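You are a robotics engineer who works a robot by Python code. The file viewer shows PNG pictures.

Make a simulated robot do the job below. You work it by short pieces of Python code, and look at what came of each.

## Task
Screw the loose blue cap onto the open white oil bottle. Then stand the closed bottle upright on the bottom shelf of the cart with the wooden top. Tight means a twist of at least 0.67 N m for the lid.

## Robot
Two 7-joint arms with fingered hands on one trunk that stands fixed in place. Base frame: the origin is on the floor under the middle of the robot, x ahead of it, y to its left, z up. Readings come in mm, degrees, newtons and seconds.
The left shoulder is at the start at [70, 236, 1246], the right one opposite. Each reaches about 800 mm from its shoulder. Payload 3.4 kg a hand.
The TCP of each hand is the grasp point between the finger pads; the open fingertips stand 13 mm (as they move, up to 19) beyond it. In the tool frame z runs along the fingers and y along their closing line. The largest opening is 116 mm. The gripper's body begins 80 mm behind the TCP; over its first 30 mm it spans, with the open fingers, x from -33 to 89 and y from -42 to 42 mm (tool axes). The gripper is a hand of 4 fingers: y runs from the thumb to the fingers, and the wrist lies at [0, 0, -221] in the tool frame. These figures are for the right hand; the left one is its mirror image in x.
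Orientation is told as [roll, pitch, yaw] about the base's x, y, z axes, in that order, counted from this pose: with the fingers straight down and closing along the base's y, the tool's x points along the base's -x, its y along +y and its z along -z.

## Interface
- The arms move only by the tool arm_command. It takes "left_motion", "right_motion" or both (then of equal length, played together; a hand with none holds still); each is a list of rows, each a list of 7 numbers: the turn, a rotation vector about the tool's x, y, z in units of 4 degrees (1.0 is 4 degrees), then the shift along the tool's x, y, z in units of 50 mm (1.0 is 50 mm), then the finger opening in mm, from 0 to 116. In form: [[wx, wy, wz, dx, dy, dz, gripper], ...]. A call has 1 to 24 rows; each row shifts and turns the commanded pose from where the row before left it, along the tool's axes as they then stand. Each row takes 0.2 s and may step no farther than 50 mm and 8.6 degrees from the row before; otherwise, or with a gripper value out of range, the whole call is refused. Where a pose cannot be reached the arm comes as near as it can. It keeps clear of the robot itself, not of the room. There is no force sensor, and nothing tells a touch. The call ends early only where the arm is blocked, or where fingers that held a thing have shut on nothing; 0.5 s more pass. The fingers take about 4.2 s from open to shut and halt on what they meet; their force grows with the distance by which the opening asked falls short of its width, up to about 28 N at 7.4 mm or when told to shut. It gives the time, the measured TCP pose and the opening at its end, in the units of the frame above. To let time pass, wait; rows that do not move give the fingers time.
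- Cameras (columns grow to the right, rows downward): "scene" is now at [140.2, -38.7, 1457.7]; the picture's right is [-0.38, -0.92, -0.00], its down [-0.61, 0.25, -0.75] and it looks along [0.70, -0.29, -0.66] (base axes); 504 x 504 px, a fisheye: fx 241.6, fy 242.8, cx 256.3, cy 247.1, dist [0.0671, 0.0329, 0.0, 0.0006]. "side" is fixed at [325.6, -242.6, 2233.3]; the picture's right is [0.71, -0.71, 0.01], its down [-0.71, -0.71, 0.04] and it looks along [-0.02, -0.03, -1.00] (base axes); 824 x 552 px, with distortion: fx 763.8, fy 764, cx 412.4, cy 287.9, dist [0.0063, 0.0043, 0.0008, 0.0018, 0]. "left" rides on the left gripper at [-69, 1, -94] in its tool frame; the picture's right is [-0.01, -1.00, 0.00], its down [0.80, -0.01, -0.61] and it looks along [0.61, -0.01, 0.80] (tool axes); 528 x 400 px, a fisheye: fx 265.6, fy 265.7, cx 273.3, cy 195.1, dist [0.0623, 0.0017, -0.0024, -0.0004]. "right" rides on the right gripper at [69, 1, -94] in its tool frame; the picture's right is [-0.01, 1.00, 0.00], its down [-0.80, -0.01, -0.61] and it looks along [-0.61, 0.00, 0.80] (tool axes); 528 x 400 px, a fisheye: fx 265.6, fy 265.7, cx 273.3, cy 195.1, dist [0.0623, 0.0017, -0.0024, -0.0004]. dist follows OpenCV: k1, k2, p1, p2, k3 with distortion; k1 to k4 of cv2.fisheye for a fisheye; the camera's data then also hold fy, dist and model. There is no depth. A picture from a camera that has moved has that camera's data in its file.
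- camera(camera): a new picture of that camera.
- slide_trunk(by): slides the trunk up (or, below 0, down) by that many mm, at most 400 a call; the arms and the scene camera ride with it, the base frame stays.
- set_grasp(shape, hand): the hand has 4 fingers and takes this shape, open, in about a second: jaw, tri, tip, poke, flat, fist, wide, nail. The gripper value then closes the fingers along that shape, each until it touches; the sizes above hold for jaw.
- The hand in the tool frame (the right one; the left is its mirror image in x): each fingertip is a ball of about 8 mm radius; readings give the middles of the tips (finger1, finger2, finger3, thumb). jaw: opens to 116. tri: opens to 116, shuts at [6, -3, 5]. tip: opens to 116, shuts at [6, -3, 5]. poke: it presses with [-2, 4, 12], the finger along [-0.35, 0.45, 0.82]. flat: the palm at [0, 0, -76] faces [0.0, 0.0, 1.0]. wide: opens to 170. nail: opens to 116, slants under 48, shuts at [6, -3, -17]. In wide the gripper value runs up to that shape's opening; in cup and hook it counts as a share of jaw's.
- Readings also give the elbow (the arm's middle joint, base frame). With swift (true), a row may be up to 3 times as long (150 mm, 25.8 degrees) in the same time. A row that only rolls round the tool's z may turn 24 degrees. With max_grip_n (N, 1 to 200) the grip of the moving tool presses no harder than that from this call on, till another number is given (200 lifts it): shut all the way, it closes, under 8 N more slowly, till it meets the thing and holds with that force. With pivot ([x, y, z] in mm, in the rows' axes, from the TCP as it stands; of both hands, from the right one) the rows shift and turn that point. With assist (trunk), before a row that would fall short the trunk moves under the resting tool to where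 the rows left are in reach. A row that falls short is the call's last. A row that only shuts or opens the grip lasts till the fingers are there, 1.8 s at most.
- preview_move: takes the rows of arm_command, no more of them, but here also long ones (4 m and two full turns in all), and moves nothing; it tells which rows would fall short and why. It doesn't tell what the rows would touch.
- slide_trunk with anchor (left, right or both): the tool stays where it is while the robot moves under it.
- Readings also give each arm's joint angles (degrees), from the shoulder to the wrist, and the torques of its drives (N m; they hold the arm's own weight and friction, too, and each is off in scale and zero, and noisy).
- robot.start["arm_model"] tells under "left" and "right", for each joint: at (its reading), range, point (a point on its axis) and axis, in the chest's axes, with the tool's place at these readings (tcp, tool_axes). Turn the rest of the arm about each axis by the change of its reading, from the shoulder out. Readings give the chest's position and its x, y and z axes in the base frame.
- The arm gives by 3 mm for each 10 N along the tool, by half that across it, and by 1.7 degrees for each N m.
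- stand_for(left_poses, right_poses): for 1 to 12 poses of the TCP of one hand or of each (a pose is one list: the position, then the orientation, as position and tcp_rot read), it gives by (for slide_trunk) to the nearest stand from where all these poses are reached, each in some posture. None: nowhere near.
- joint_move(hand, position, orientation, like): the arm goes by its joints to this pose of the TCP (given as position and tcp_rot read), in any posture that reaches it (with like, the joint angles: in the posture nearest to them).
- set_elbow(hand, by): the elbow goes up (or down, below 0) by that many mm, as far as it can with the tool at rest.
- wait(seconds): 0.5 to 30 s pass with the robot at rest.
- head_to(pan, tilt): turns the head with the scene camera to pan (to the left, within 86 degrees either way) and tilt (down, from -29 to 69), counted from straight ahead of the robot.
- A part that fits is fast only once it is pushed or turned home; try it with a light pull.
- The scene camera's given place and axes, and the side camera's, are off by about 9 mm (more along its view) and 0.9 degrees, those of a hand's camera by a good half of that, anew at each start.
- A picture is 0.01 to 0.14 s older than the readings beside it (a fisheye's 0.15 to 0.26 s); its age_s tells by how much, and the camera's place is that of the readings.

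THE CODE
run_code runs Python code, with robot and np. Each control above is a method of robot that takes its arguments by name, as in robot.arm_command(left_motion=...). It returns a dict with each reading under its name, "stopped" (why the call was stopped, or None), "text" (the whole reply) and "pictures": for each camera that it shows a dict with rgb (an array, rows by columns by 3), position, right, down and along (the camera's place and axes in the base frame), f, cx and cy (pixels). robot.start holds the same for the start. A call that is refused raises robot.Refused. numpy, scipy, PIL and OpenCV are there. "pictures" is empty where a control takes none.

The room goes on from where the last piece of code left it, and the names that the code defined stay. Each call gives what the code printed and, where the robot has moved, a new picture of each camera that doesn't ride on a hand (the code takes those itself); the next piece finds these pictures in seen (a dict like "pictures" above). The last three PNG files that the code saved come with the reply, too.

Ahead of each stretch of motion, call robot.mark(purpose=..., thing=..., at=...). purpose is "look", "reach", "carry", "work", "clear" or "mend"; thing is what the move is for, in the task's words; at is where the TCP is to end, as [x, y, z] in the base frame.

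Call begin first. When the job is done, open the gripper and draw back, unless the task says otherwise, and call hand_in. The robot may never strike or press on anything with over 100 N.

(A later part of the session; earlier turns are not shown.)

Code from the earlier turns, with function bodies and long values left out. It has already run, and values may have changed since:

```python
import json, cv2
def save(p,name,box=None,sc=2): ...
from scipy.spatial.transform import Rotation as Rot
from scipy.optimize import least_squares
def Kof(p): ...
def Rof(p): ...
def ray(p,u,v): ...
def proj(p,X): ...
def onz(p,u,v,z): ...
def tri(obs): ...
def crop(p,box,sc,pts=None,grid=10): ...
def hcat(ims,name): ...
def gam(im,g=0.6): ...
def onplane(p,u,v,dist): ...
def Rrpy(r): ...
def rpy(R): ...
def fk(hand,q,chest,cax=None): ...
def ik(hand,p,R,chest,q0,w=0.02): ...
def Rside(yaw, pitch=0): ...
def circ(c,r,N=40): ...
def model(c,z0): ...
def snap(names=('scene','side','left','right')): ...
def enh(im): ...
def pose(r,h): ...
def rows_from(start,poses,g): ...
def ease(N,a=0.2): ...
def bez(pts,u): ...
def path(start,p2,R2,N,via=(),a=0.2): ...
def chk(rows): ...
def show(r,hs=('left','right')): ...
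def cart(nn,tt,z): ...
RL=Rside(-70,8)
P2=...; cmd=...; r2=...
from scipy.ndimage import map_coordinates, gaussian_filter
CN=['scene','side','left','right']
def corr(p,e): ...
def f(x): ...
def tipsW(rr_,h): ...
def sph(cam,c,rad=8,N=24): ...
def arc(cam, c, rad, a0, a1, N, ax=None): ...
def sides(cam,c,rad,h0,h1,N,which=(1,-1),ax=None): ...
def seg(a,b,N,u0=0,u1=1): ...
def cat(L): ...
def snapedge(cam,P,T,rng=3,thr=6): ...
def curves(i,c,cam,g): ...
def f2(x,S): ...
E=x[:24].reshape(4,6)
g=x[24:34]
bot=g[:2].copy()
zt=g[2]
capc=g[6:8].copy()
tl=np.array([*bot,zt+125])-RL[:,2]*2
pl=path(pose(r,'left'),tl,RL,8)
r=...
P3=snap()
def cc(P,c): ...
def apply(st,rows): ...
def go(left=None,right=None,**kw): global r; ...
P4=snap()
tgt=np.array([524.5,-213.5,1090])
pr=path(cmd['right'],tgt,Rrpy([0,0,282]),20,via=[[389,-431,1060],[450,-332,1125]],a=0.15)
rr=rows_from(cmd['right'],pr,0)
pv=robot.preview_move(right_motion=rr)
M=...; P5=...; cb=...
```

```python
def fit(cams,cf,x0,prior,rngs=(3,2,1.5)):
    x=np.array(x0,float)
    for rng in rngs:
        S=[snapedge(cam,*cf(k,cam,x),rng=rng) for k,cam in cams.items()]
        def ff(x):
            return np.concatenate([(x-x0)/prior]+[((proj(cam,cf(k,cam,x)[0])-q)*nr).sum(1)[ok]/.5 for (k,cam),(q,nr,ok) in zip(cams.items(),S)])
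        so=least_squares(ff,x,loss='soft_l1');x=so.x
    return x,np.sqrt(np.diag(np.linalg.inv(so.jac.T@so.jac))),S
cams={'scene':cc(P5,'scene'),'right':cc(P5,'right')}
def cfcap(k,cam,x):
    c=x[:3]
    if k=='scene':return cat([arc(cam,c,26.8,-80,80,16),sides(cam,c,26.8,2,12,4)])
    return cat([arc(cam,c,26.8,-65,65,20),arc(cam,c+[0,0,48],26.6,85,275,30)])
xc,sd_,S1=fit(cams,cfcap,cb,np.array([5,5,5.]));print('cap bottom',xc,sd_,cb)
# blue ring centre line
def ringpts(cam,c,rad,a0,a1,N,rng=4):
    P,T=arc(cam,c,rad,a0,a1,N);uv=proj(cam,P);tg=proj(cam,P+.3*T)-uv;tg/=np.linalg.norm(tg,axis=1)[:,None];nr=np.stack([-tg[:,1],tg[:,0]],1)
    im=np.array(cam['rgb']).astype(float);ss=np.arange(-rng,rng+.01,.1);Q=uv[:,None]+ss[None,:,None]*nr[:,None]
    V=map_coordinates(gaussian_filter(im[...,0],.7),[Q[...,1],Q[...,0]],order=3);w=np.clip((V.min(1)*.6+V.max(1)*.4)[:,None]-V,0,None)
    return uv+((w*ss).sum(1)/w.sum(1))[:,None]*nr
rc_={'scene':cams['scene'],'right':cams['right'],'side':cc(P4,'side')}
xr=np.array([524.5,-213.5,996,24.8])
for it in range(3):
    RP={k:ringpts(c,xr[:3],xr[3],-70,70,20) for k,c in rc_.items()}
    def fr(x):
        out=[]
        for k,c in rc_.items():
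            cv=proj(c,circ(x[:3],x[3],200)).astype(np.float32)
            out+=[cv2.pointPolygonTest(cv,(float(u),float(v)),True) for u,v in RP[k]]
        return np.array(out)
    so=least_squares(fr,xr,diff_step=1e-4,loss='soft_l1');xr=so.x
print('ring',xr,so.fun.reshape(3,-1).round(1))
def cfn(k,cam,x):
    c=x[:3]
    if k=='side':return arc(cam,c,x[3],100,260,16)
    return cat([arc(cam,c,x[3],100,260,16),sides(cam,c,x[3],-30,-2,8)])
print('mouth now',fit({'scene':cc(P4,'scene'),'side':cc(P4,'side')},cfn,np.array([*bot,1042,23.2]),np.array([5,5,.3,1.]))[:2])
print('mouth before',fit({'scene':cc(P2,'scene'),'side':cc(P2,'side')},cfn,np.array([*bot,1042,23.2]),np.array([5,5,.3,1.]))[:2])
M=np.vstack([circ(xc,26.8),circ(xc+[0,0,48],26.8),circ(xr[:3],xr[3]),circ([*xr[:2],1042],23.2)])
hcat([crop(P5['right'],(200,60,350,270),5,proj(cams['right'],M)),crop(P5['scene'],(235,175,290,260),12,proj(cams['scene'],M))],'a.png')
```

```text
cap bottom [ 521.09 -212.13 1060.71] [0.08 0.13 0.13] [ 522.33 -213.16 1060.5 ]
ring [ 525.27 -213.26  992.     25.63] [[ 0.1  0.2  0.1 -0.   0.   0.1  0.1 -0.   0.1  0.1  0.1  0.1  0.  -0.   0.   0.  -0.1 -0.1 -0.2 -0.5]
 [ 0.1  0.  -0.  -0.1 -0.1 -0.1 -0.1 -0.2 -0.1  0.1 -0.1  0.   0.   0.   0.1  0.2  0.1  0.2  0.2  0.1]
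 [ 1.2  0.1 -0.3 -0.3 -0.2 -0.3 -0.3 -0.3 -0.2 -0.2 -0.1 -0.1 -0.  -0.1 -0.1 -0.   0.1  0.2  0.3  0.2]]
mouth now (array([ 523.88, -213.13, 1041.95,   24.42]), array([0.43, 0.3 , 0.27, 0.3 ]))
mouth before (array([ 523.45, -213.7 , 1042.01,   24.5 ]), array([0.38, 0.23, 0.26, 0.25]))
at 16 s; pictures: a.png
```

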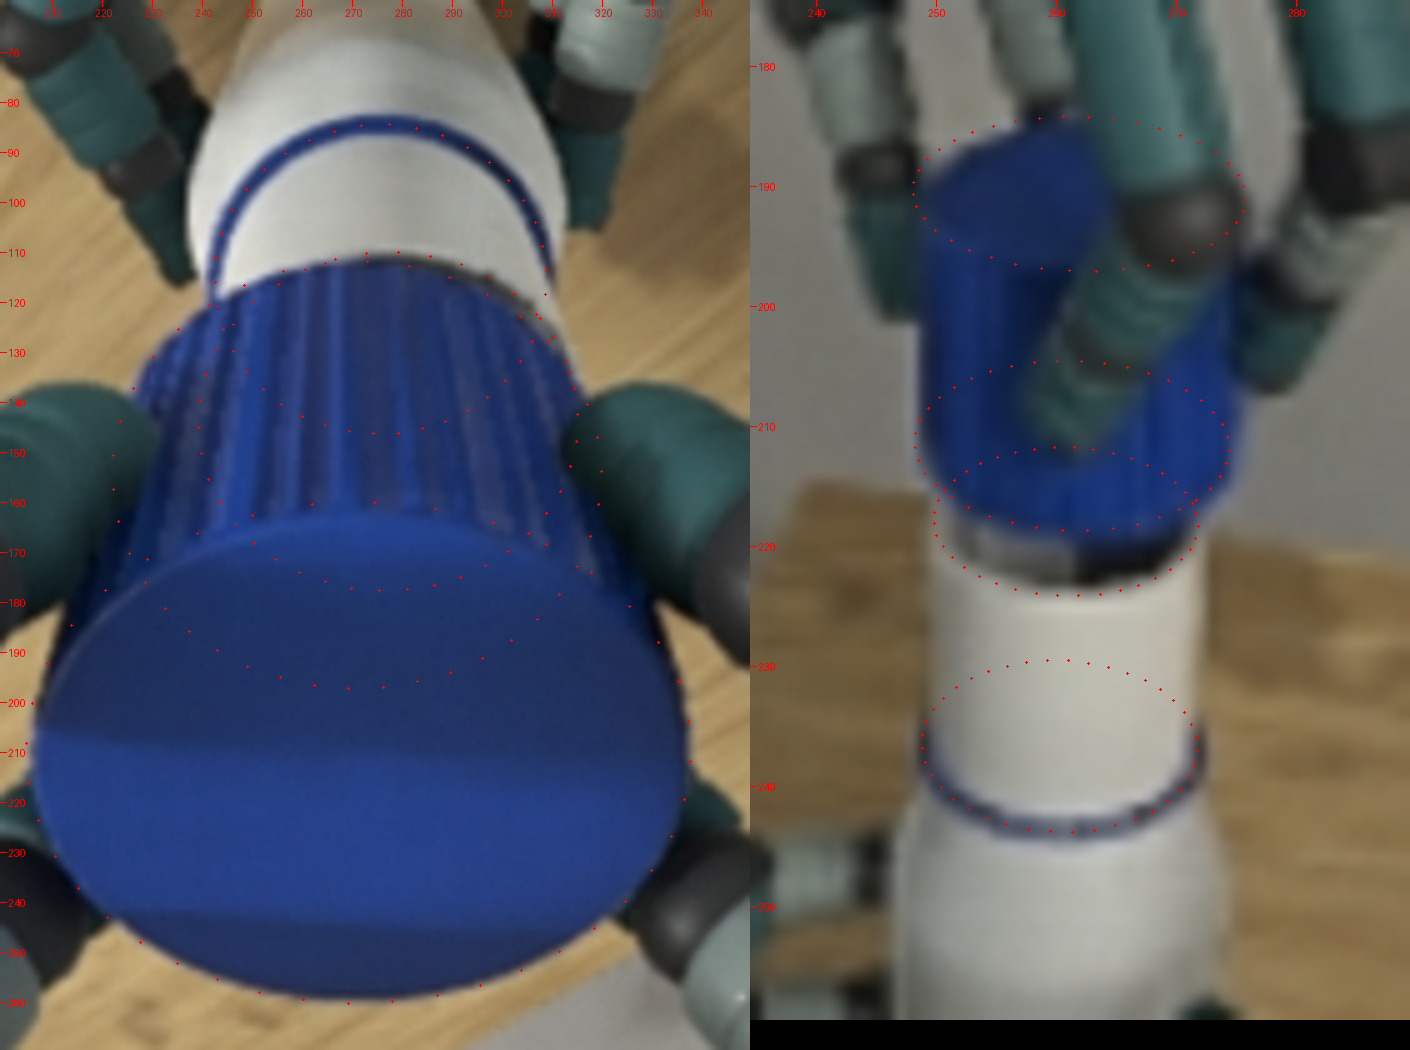

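```python
tgt=cmd['right'][0]+[3.6,-0.8,-14]
robot.mark(purpose='carry',thing='blue cap',at=[float(v) for v in tgt])
go(right=rows_from(cmd['right'],path(cmd['right'],tgt,Rrpy([0,0.2,292]),3,a=0),0))
def look_cap():
    P=snap();cams={'scene':cc(P,'scene'),'right':cc(P,'right')}
    p,R_=pose(r,'right');cb=p+R_[:,2]*31.2
    xc,sd_,S1=fit(cams,cfcap,cb,np.array([5,5,5.]),rngs=(4,2,1.5));print('cap bottom',xc,'by tcp',cb)
    x=xr[:2].copy()
    for it in range(2):
        RP={k:ringpts(c,[*x,xr[2]],xr[3],-55,55,16,3) for k,c in cams.items()}
        def fr(x):
            out=[]
            for k,c in cams.items():
                cv=proj(c,circ([*x,xr[2]],xr[3],200)).astype(np.float32)
                out+=[cv2.pointPolygonTest(cv,(float(u),float(v)),True) for u,v in RP[k]]
            return np.array(out)
        x=least_squares(fr,x,diff_step=1e-4,loss='soft_l1').x
    print('ring',x)
    M=np.vstack([circ(xc,26.8),circ(xc+[0,0,48],26.8),circ([*x,xr[2]],xr[3])])
    hcat([crop(P['right'],(180,40,370,280),4.5,proj(cams['right'],M)),crop(P['scene'],(230,185,295,305),9)],'a.png')
    return P,xc,x
P6,xc,xn=look_cap();r6=r
```

```text
t 17.2 stopped None chest [2.7, -1.8, 1115.0]
left [525.6, -211.5, 919.2] [-0.3, -81.8, -69.6] grip 56.5 
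  q [65.9, 12.4, -89.2, 81.1, -150.1, 0.4, -52.7] 
  tau [15.55, -2.71, 4.86, 1.79, 0.0, -0.5, 0.0] elbow [319.4, 265.4, 1004.8]
right [525.6, -214.0, 1075.0] [-0.1, 0.3, -68.1] grip 36.2 
  q [112.7, 37.9, -91.0, 76.6, -75.1, 106.3, -161.2] 
  tau [11.66, -1.41, 4.94, -1.31, 0.07, -0.01, -0.12] elbow [285.0, -379.6, 1204.1]
 cmd left [ 524.41 -213.17  919.91] [ -0.31 -82.1  -69.79]
 cmd right [ 528.1 -214.3 1076. ] [  0.    0.2 -68. ]
cap bottom [ 525.38 -213.61 1045.65] by tcp [ 525.49 -213.87 1043.8 ]
ring [ 525.83 -214.45]
at 17 s; pictures: scene, side, a.png
```

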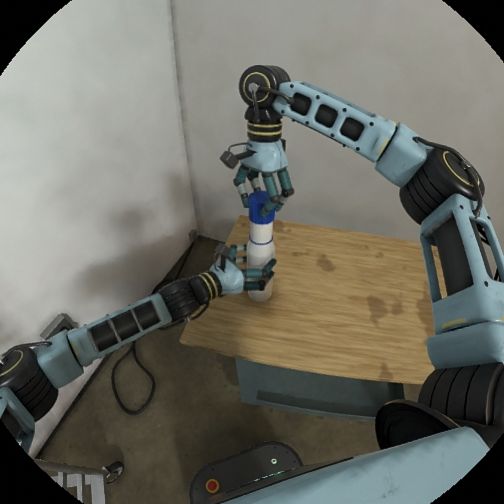

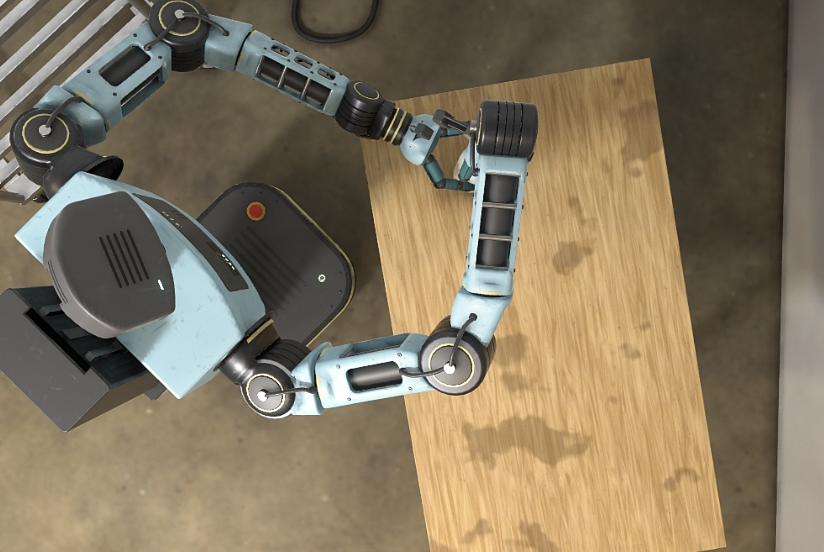

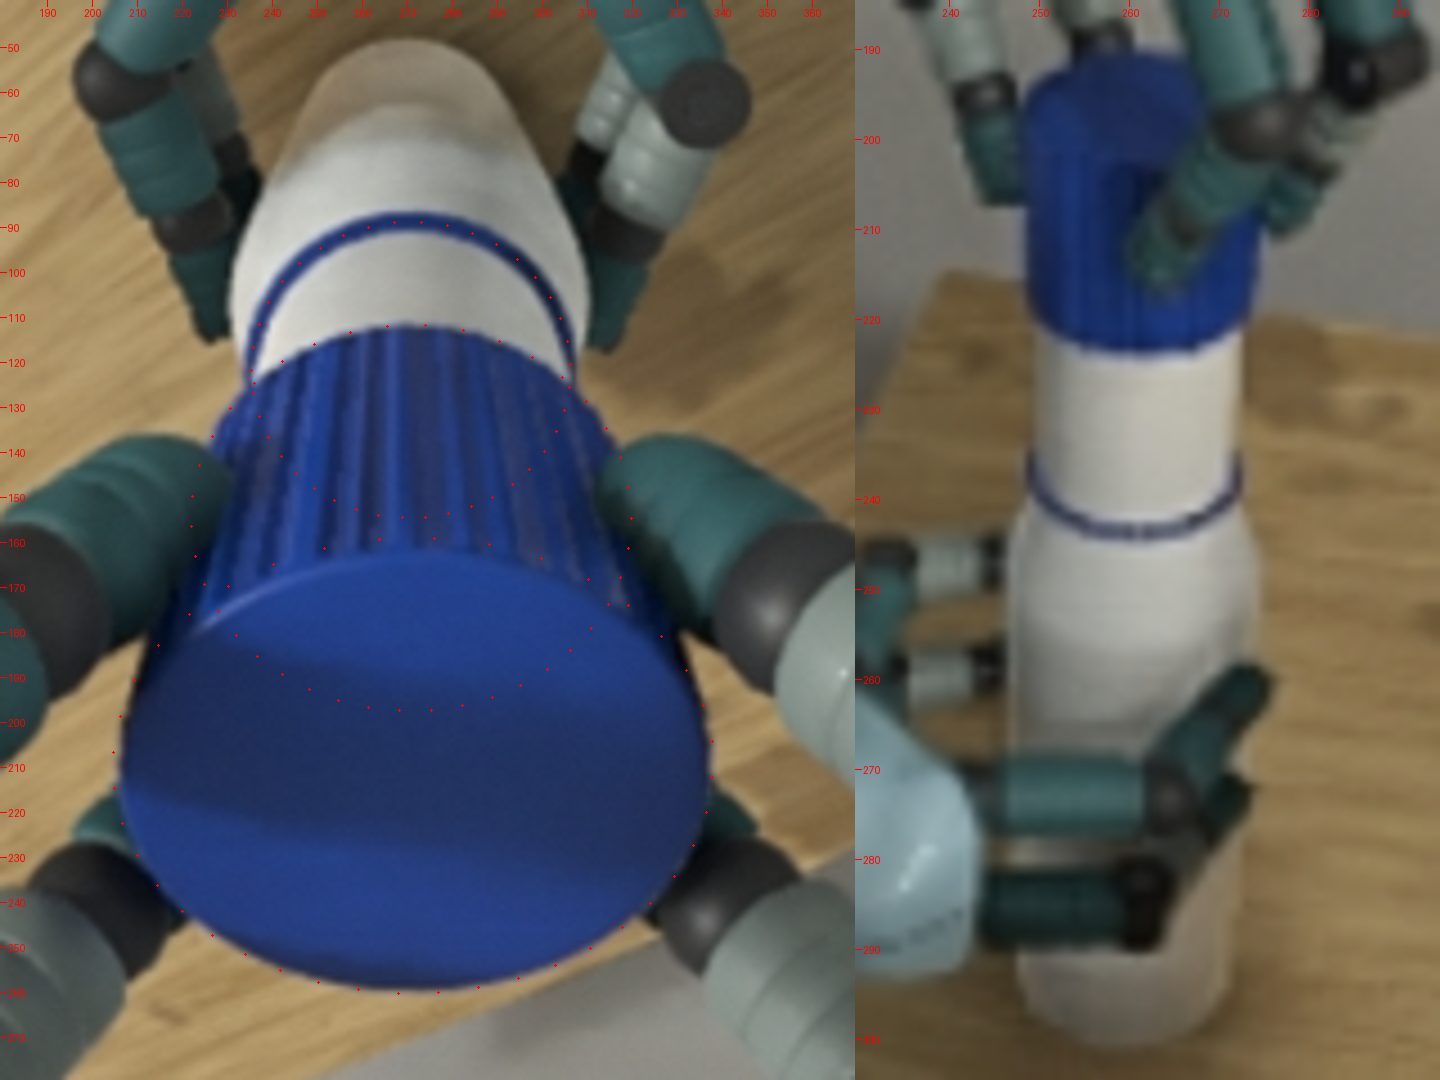

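```python
tgt=cmd['right'][0]+[0.2,-0.3,-13]
robot.mark(purpose='carry',thing='blue cap onto the bottle neck',at=[float(v) for v in tgt])
go(right=rows_from(cmd['right'],path(cmd['right'],tgt,cmd['right'][1],4,a=0),0));print(r['right_fingertips'])
P7,xc,xn=look_cap();r7=r
```

```text
t 18.6 stopped None chest [2.7, -1.8, 1115.0]
left [525.6, -211.5, 919.1] [-0.2, -81.8, -69.6] grip 56.5 
  q [66.0, 12.4, -89.2, 81.1, -150.1, 0.4, -52.7] 
  tau [15.71, -2.75, 4.63, 1.85, -0.02, -0.55, -0.04] elbow [319.4, 265.4, 1004.8]
right [526.0, -214.0, 1064.0] [-0.1, 0.2, -68.1] grip 36.3 
  q [111.5, 38.7, -91.3, 78.2, -75.7, 105.0, -160.7] 
  tau [11.82, -0.82, 5.15, -0.84, 0.04, -0.12, -0.05] elbow [283.9, -382.4, 1198.4]
 cmd left [ 524.41 -213.17  919.91] [ -0.31 -82.1  -69.79]
 cmd right [ 528.3 -214.6 1063. ] [  0.    0.2 -68. ]
[[18.8, 25.4, 4.5], [-19.2, 25.5, 3.7], [-19.0, -24.5, 4.3], [19.1, -23.9, 3.2]]
cap bottom [ 525.78 -212.37 1034.94] by tcp [ 525.91 -213.92 1032.8 ]
ring [ 525.54 -212.23]
at 19 s; pictures: scene, side, a.png
```

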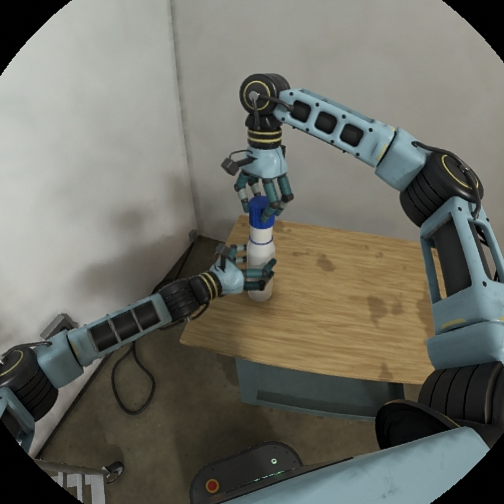

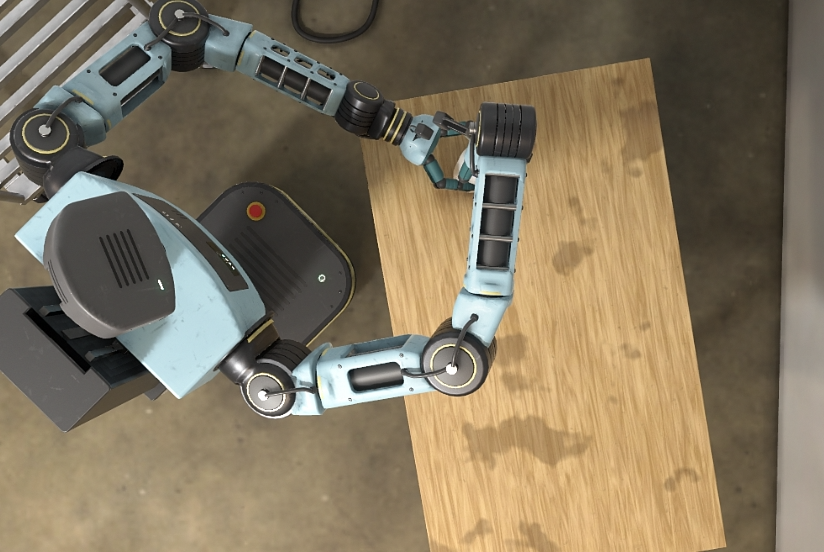

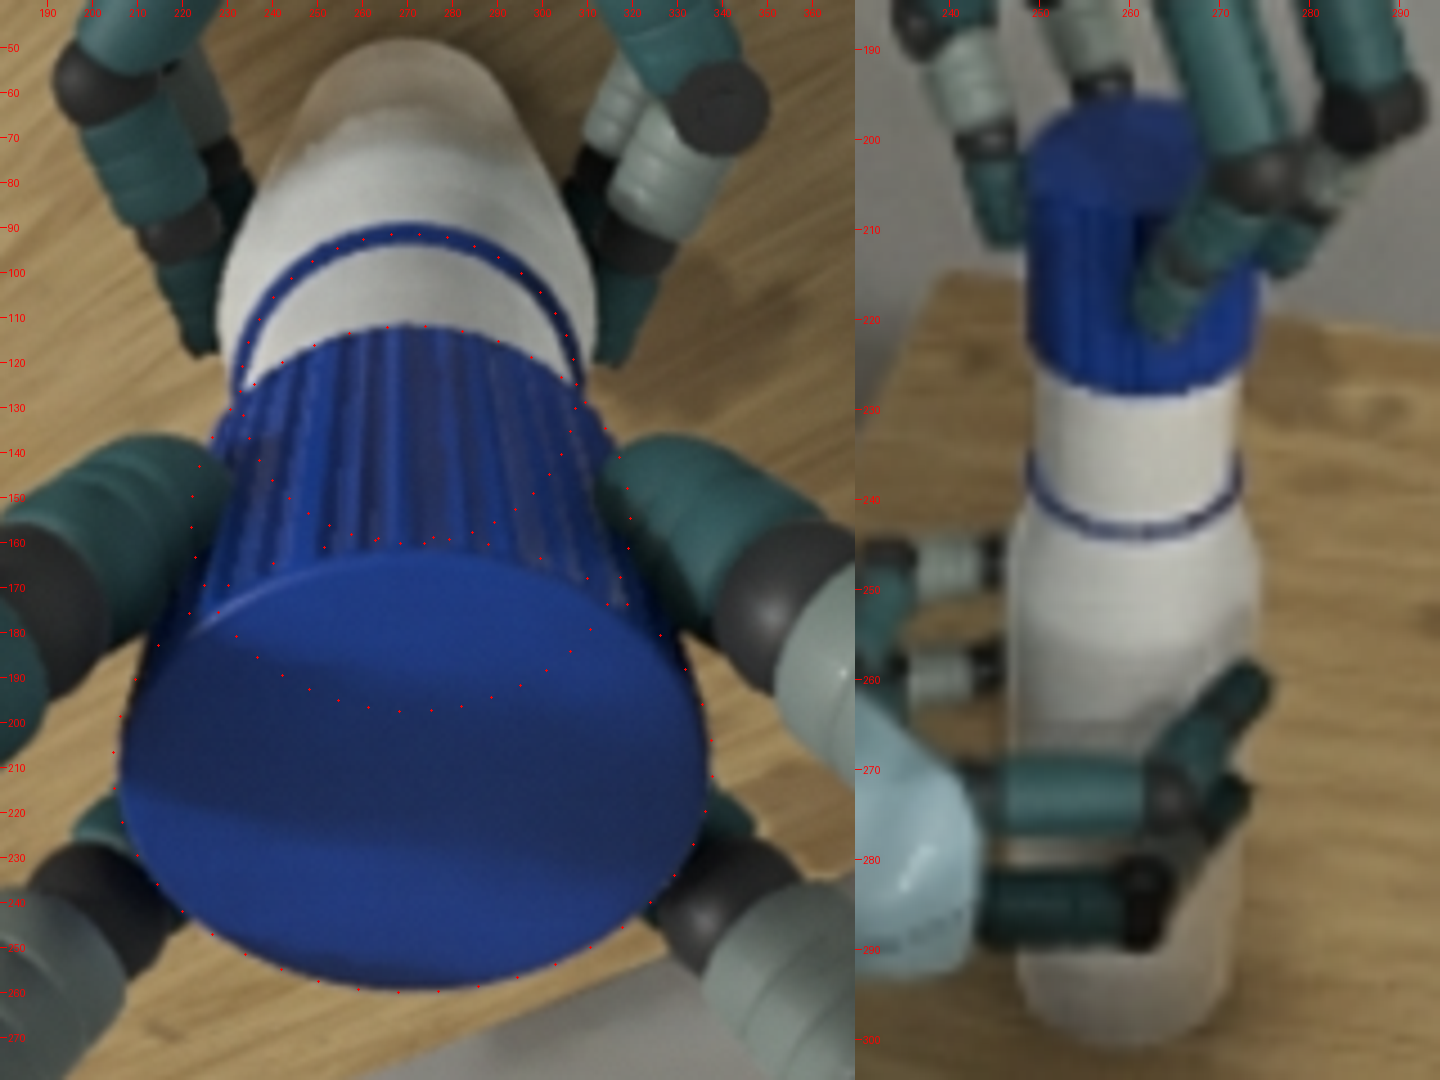

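```python
tgt=cmd['right'][0]+[0,0,-27]
robot.mark(purpose='carry',thing='blue cap onto the bottle neck',at=[float(v) for v in tgt])
go(right=rows_from(cmd['right'],path(cmd['right'],tgt,cmd['right'][1],6,a=0.2),0));print(r['right_fingertips'])
P8,xc,xn=look_cap();r8=r
```

```text
t 20.5 stopped None chest [2.7, -1.8, 1115.0]
left [525.7, -211.5, 919.1] [-0.3, -81.7, -69.6] grip 56.5 
  q [66.0, 12.4, -89.3, 81.1, -150.1, 0.4, -52.6] 
  tau [15.59, -2.94, 4.83, 2.42, -0.04, -0.54, -0.09] elbow [319.4, 265.4, 1004.8]
right [527.0, -213.5, 1034.8] [-0.1, 0.2, -68.1] grip 36.3 
  q [108.9, 40.3, -92.0, 81.2, -77.1, 102.0, -159.8] 
  tau [12.01, -0.41, 5.24, -1.23, -0.01, -0.08, -0.11] elbow [282.1, -392.8, 1186.8]
 cmd left [ 524.41 -213.17  919.91] [ -0.31 -82.1  -69.79]
 cmd right [ 528.3 -214.6 1036. ] [  0.    0.2 -68. ]
[[18.8, 25.4, 4.5], [-19.2, 25.5, 3.7], [-19.0, -24.5, 4.3], [18.8, -23.6, 4.5]]
cap bottom [ 526.48 -212.79 1006.59] by tcp [ 526.91 -213.42 1003.6 ]
ring [ 526.28 -213.34]
at 20 s; pictures: scene, side, a.png
```

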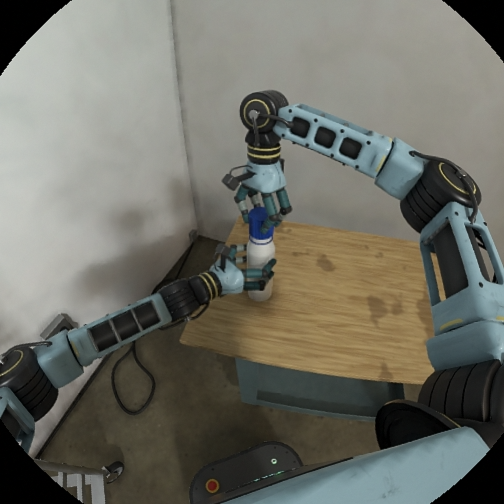

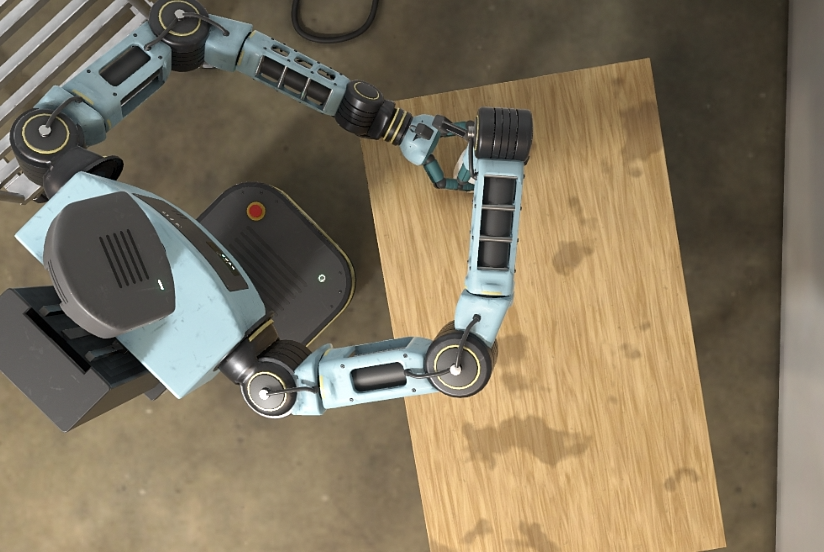

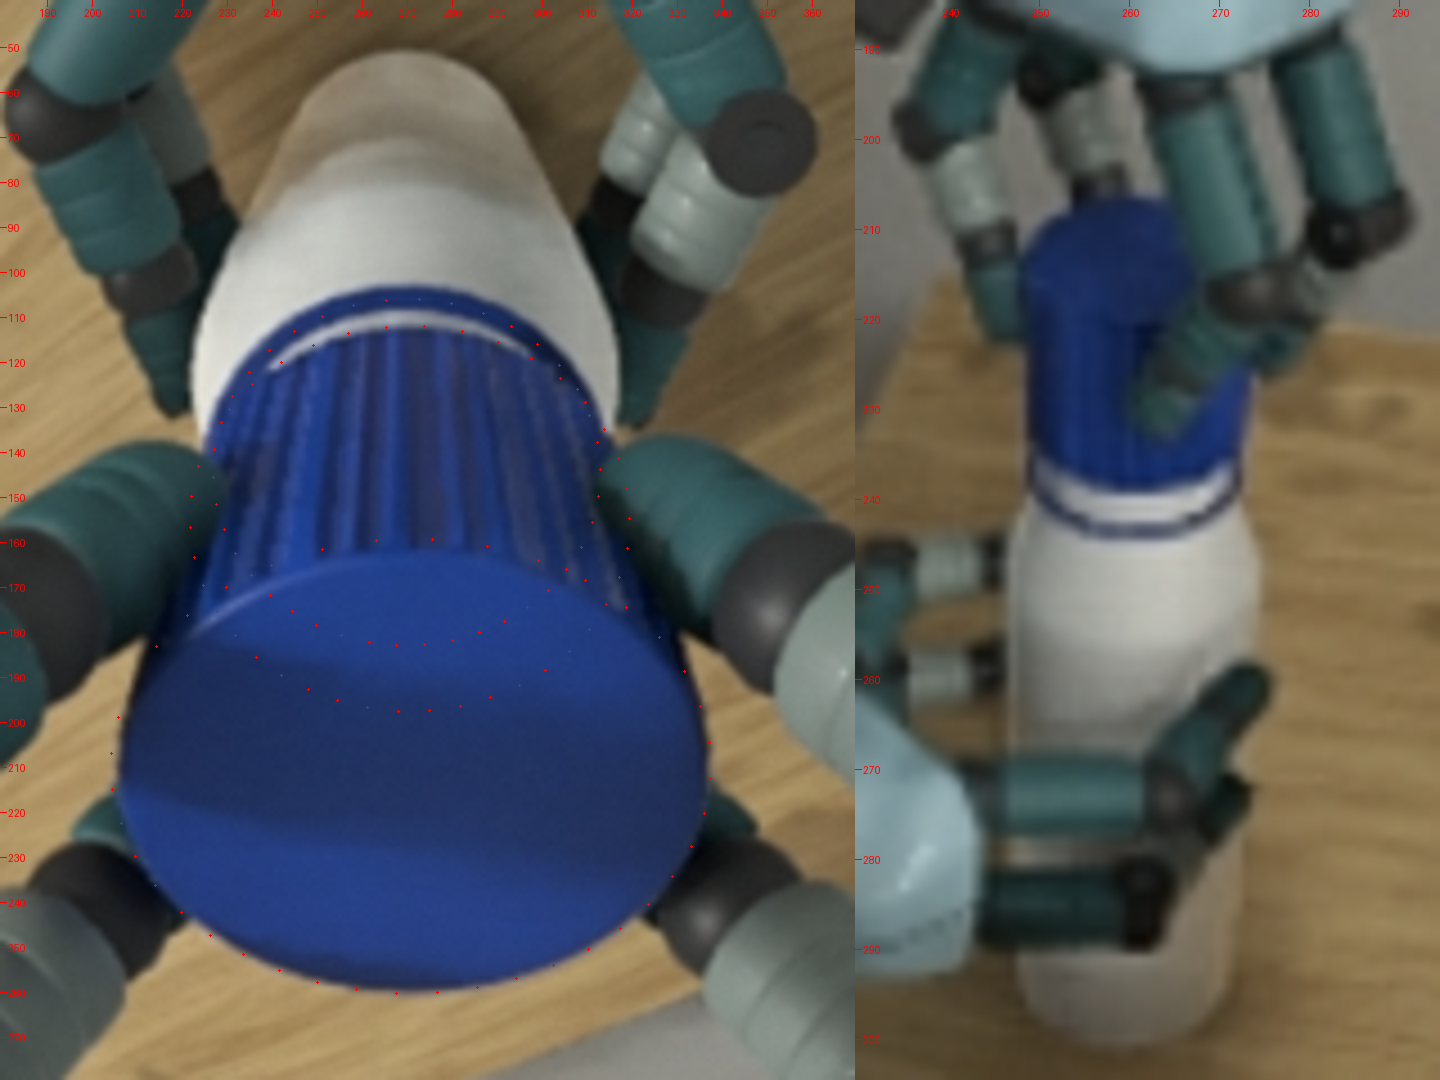

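```python
tgt=cmd['right'][0]+[-0.4,0,-8]
robot.mark(purpose='carry',thing='blue cap onto the bottle neck',at=[float(v) for v in tgt])
go(right=rows_from(cmd['right'],path(cmd['right'],tgt,cmd['right'][1],3,a=0),0));print(r['right_fingertips'])
P9,xc,xn=look_cap();r9=r
```

```text
t 21.7 stopped None chest [2.1, -1.4, 1115.1]
left [525.7, -211.3, 919.1] [-0.1, -81.7, -69.9] grip 56.5 
  q [66.1, 12.3, -89.4, 80.9, -150.0, 0.3, -52.5] 
  tau [16.46, -4.34, 4.56, 2.99, 0.1, -0.87, 0.0] elbow [321.4, 262.7, 1006.2]
right [526.4, -214.2, 1031.1] [0.0, 0.0, -68.1] grip 36.8 
  q [108.4, 40.5, -92.2, 81.8, -77.5, 101.5, -159.7] 
  tau [9.72, -1.16, 3.88, -1.46, -0.26, -0.34, -0.06] elbow [283.8, -389.3, 1183.0]
 cmd left [ 524.41 -213.17  919.91] [ -0.31 -82.1  -69.79]
 cmd right [ 527.9 -214.6 1028. ] [  0.    0.2 -68. ]
[[18.8, 25.4, 4.5], [-18.6, 24.3, 4.3], [-19.0, -24.5, 4.3], [18.5, -25.0, 4.1]]
cap bottom [ 525.22 -213.04 1001.65] by tcp [ 526.4 -214.2  999.9]
ring [ 526.39 -214.51]
at 22 s; pictures: scene, side, a.png
```

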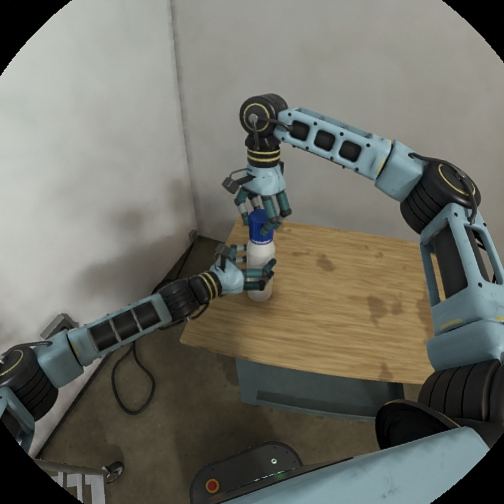

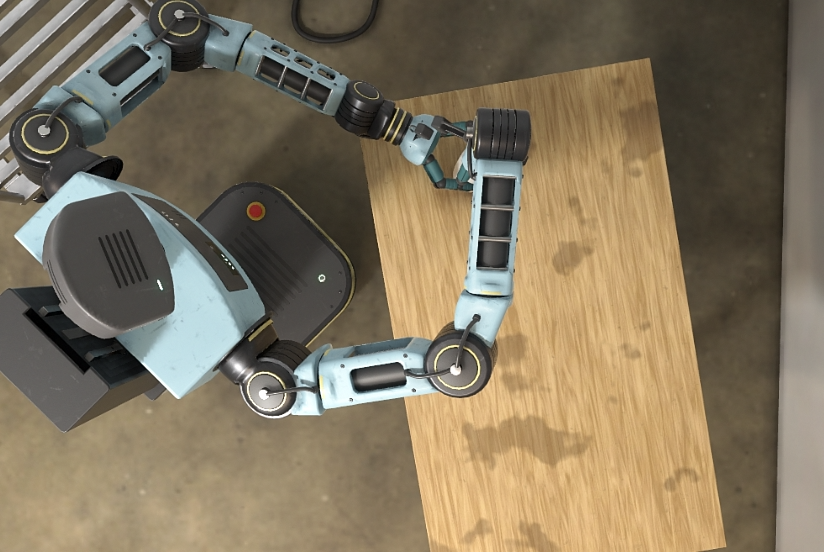

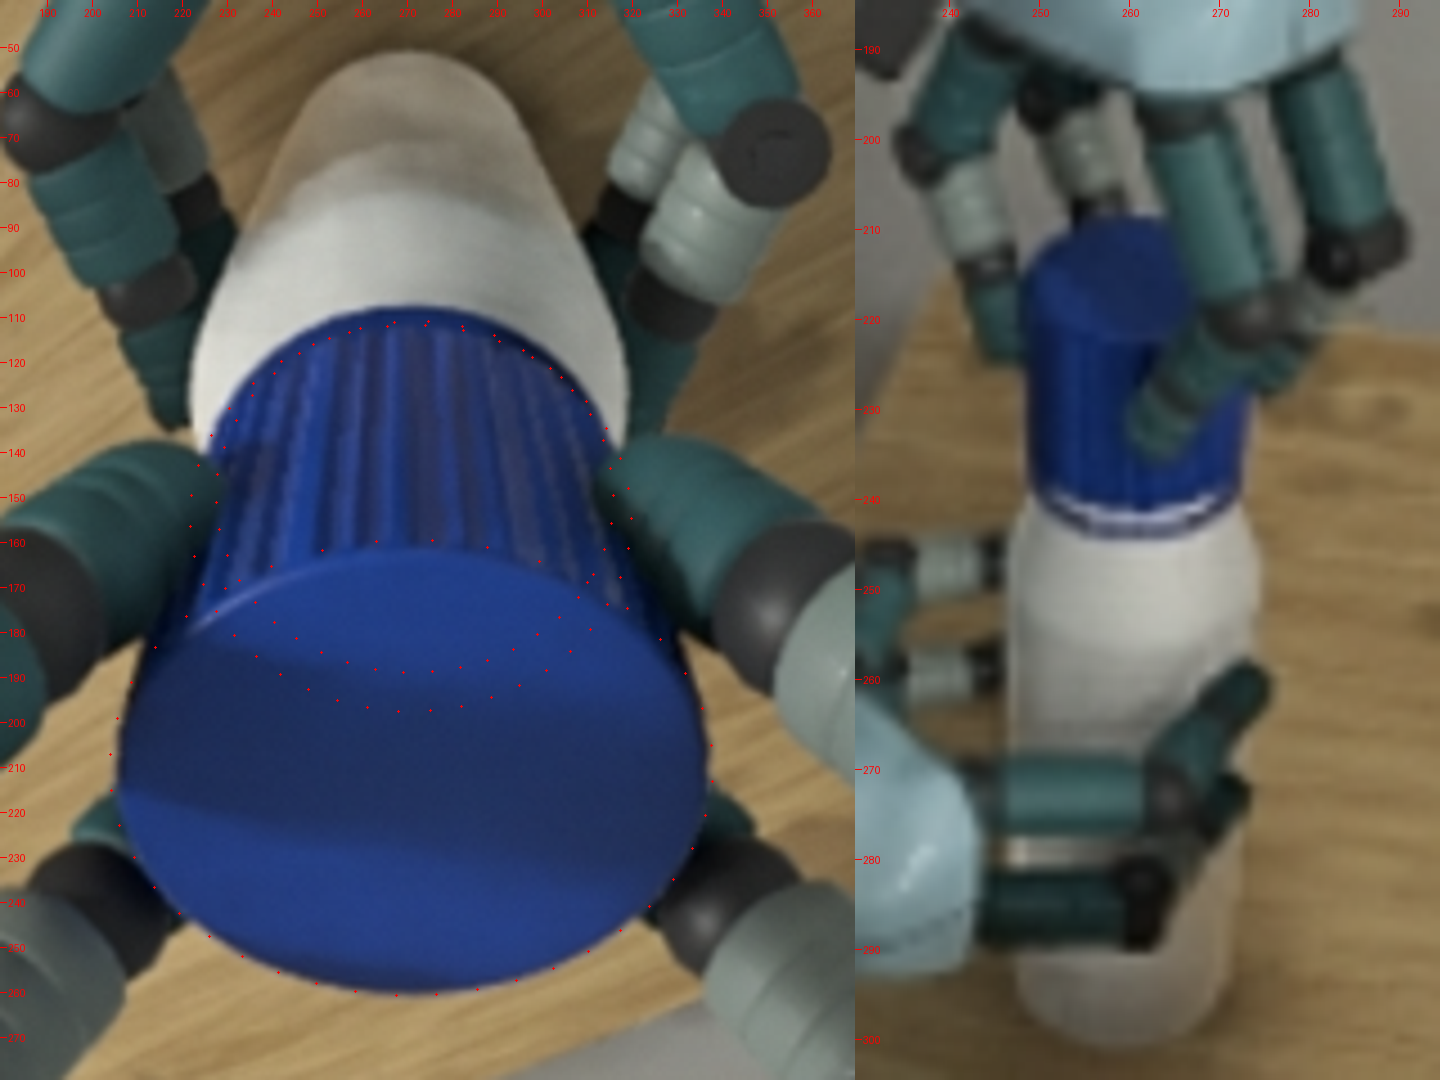

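```python
rr=[[0,0,15/4,0,0,0,0]]*6+[[0,0,2,0,0,1/50,0]]+[[0,0,15/4,0,0,0,0]]*6+[[0,0,2,0,0,0.5/50,0]]
print(robot.preview_move(right_motion=rr+[[0,0,15/4,0,0,0,0]]*8)['text'])
robot.mark(purpose='work',thing='blue cap: screw it on clockwise',at=[526,-214,1028])
go(right=rr);print(r['right_fingertips'])
def look2():
    P=snap()
    hcat([crop(P['right'],(150,30,400,330),2.6,grid=50),crop(P['scene'],(230,195,295,305),8),crop(P['left'],(110,0,420,400),2,grid=50)],'a.png');return P
P10=look2();r10=r
```

```text
every row is in reach
right fingertips at the last pose, as now bent (base frame): [[520.0, -184.0, 1022.0], [554.0, -200.0, 1022.0], [534.0, -245.0, 1022.0], [500.0, -229.0, 1022.0]]
t 25.2 stopped None chest [2.3, -1.4, 1114.5]
left [525.7, -211.5, 919.1] [0.2, -81.7, -70.2] grip 56.5 
  q [66.3, 12.3, -89.6, 80.9, -149.9, 0.2, -52.5] 
  tau [15.62, -3.35, 5.44, 3.69, -0.03, -0.92, 0.06] elbow [321.4, 262.7, 1006.2]
right [525.2, -214.3, 1027.5] [0.0, -0.4, 96.0] grip 36.8 
  q [118.4, 39.6, -107.1, 82.1, -68.7, 94.3, 34.2] 
  tau [9.54, -1.07, 3.66, -1.96, -0.53, -0.14, 0.01] elbow [276.0, -386.7, 1218.4]
 cmd left [ 524.41 -213.17  919.91] [ -0.31 -82.1  -69.79]
 cmd right [ 527.9 -214.6 1026.5] [ 0.06 -0.19 96.  ]
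[[18.8, 25.4, 4.5], [-18.6, 24.3, 4.3], [-19.0, -24.5, 4.3], [18.5, -25.0, 4.1]]
at 25 s; pictures: scene, side, a.png
```

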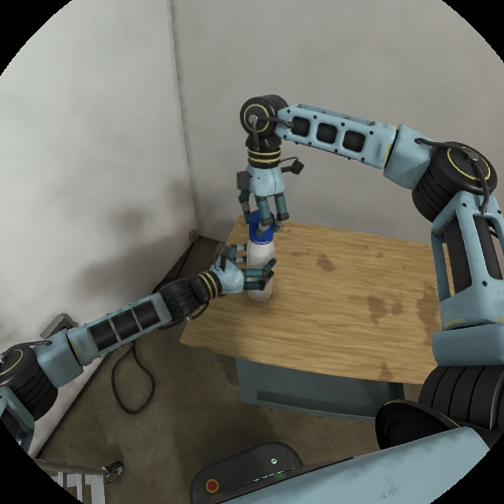

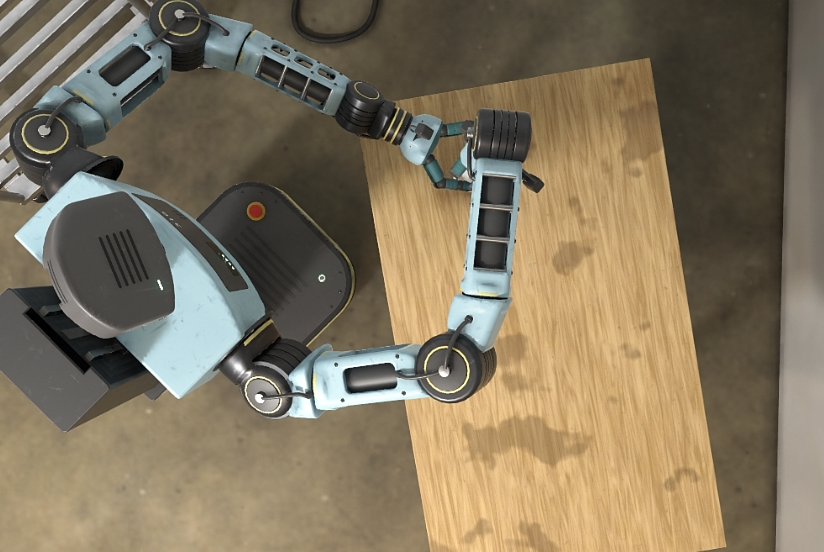

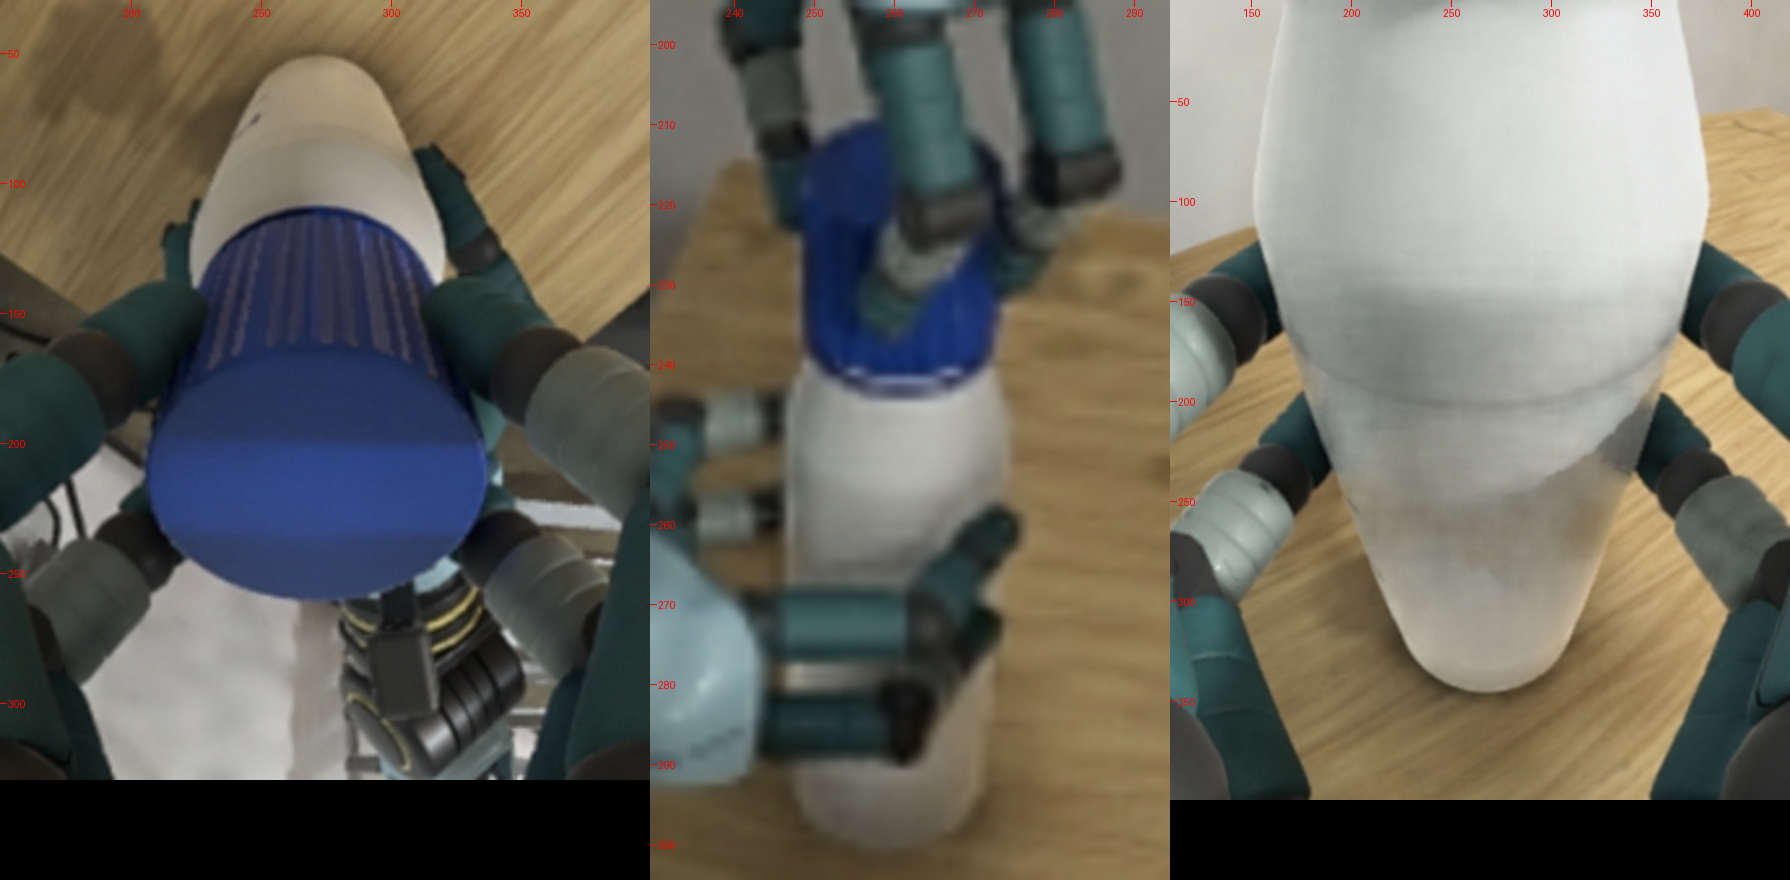

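```python
robot.mark(purpose='work',thing='blue cap: screw it on clockwise',at=[526,-214,1026])
go(right=[[0,0,2,0,0,0.7/50,0]]+[[0,0,15/4,0,0,0,0]]*5)
if r['right_joint torques'][6]<0.25:
    rem=165-r['right_joint angles'][6]
    go(right=[[0,0,rem/16,0,0,0,0]]*4)
print(r['right_fingertips']);P11=look2();r11=r
```

```text
t 27.0 stopped None chest [2.6, -1.4, 1115.4]
left [525.2, -211.0, 919.1] [0.4, -81.8, -72.1] grip 56.1 
  q [69.0, 12.2, -92.8, 79.8, -148.6, -3.0, -51.1] 
  tau [15.28, -4.48, 4.26, 2.45, 0.47, -0.53, 0.24] elbow [322.6, 262.3, 1016.9]
right [525.1, -213.5, 1027.6] [0.0, -0.3, 15.2] grip 36.0 
  q [122.9, 38.2, -114.0, 82.6, -64.8, 90.8, 114.1] 
  tau [9.91, 0.3, 3.18, -3.51, -0.69, -0.43, 1.11] elbow [273.5, -386.3, 1234.5]
 cmd left [ 524.41 -213.17  919.91] [ -0.31 -82.1  -69.79]
 cmd right [ 527.9  -214.59 1025.8 ] [ 0.2   0.03 13.  ]
[[19.5, 24.4, 3.7], [-19.0, 24.9, 3.9], [-19.0, -24.5, 4.3], [18.3, -24.7, 4.2]]
at 27 s; pictures: scene, side, a.png
```

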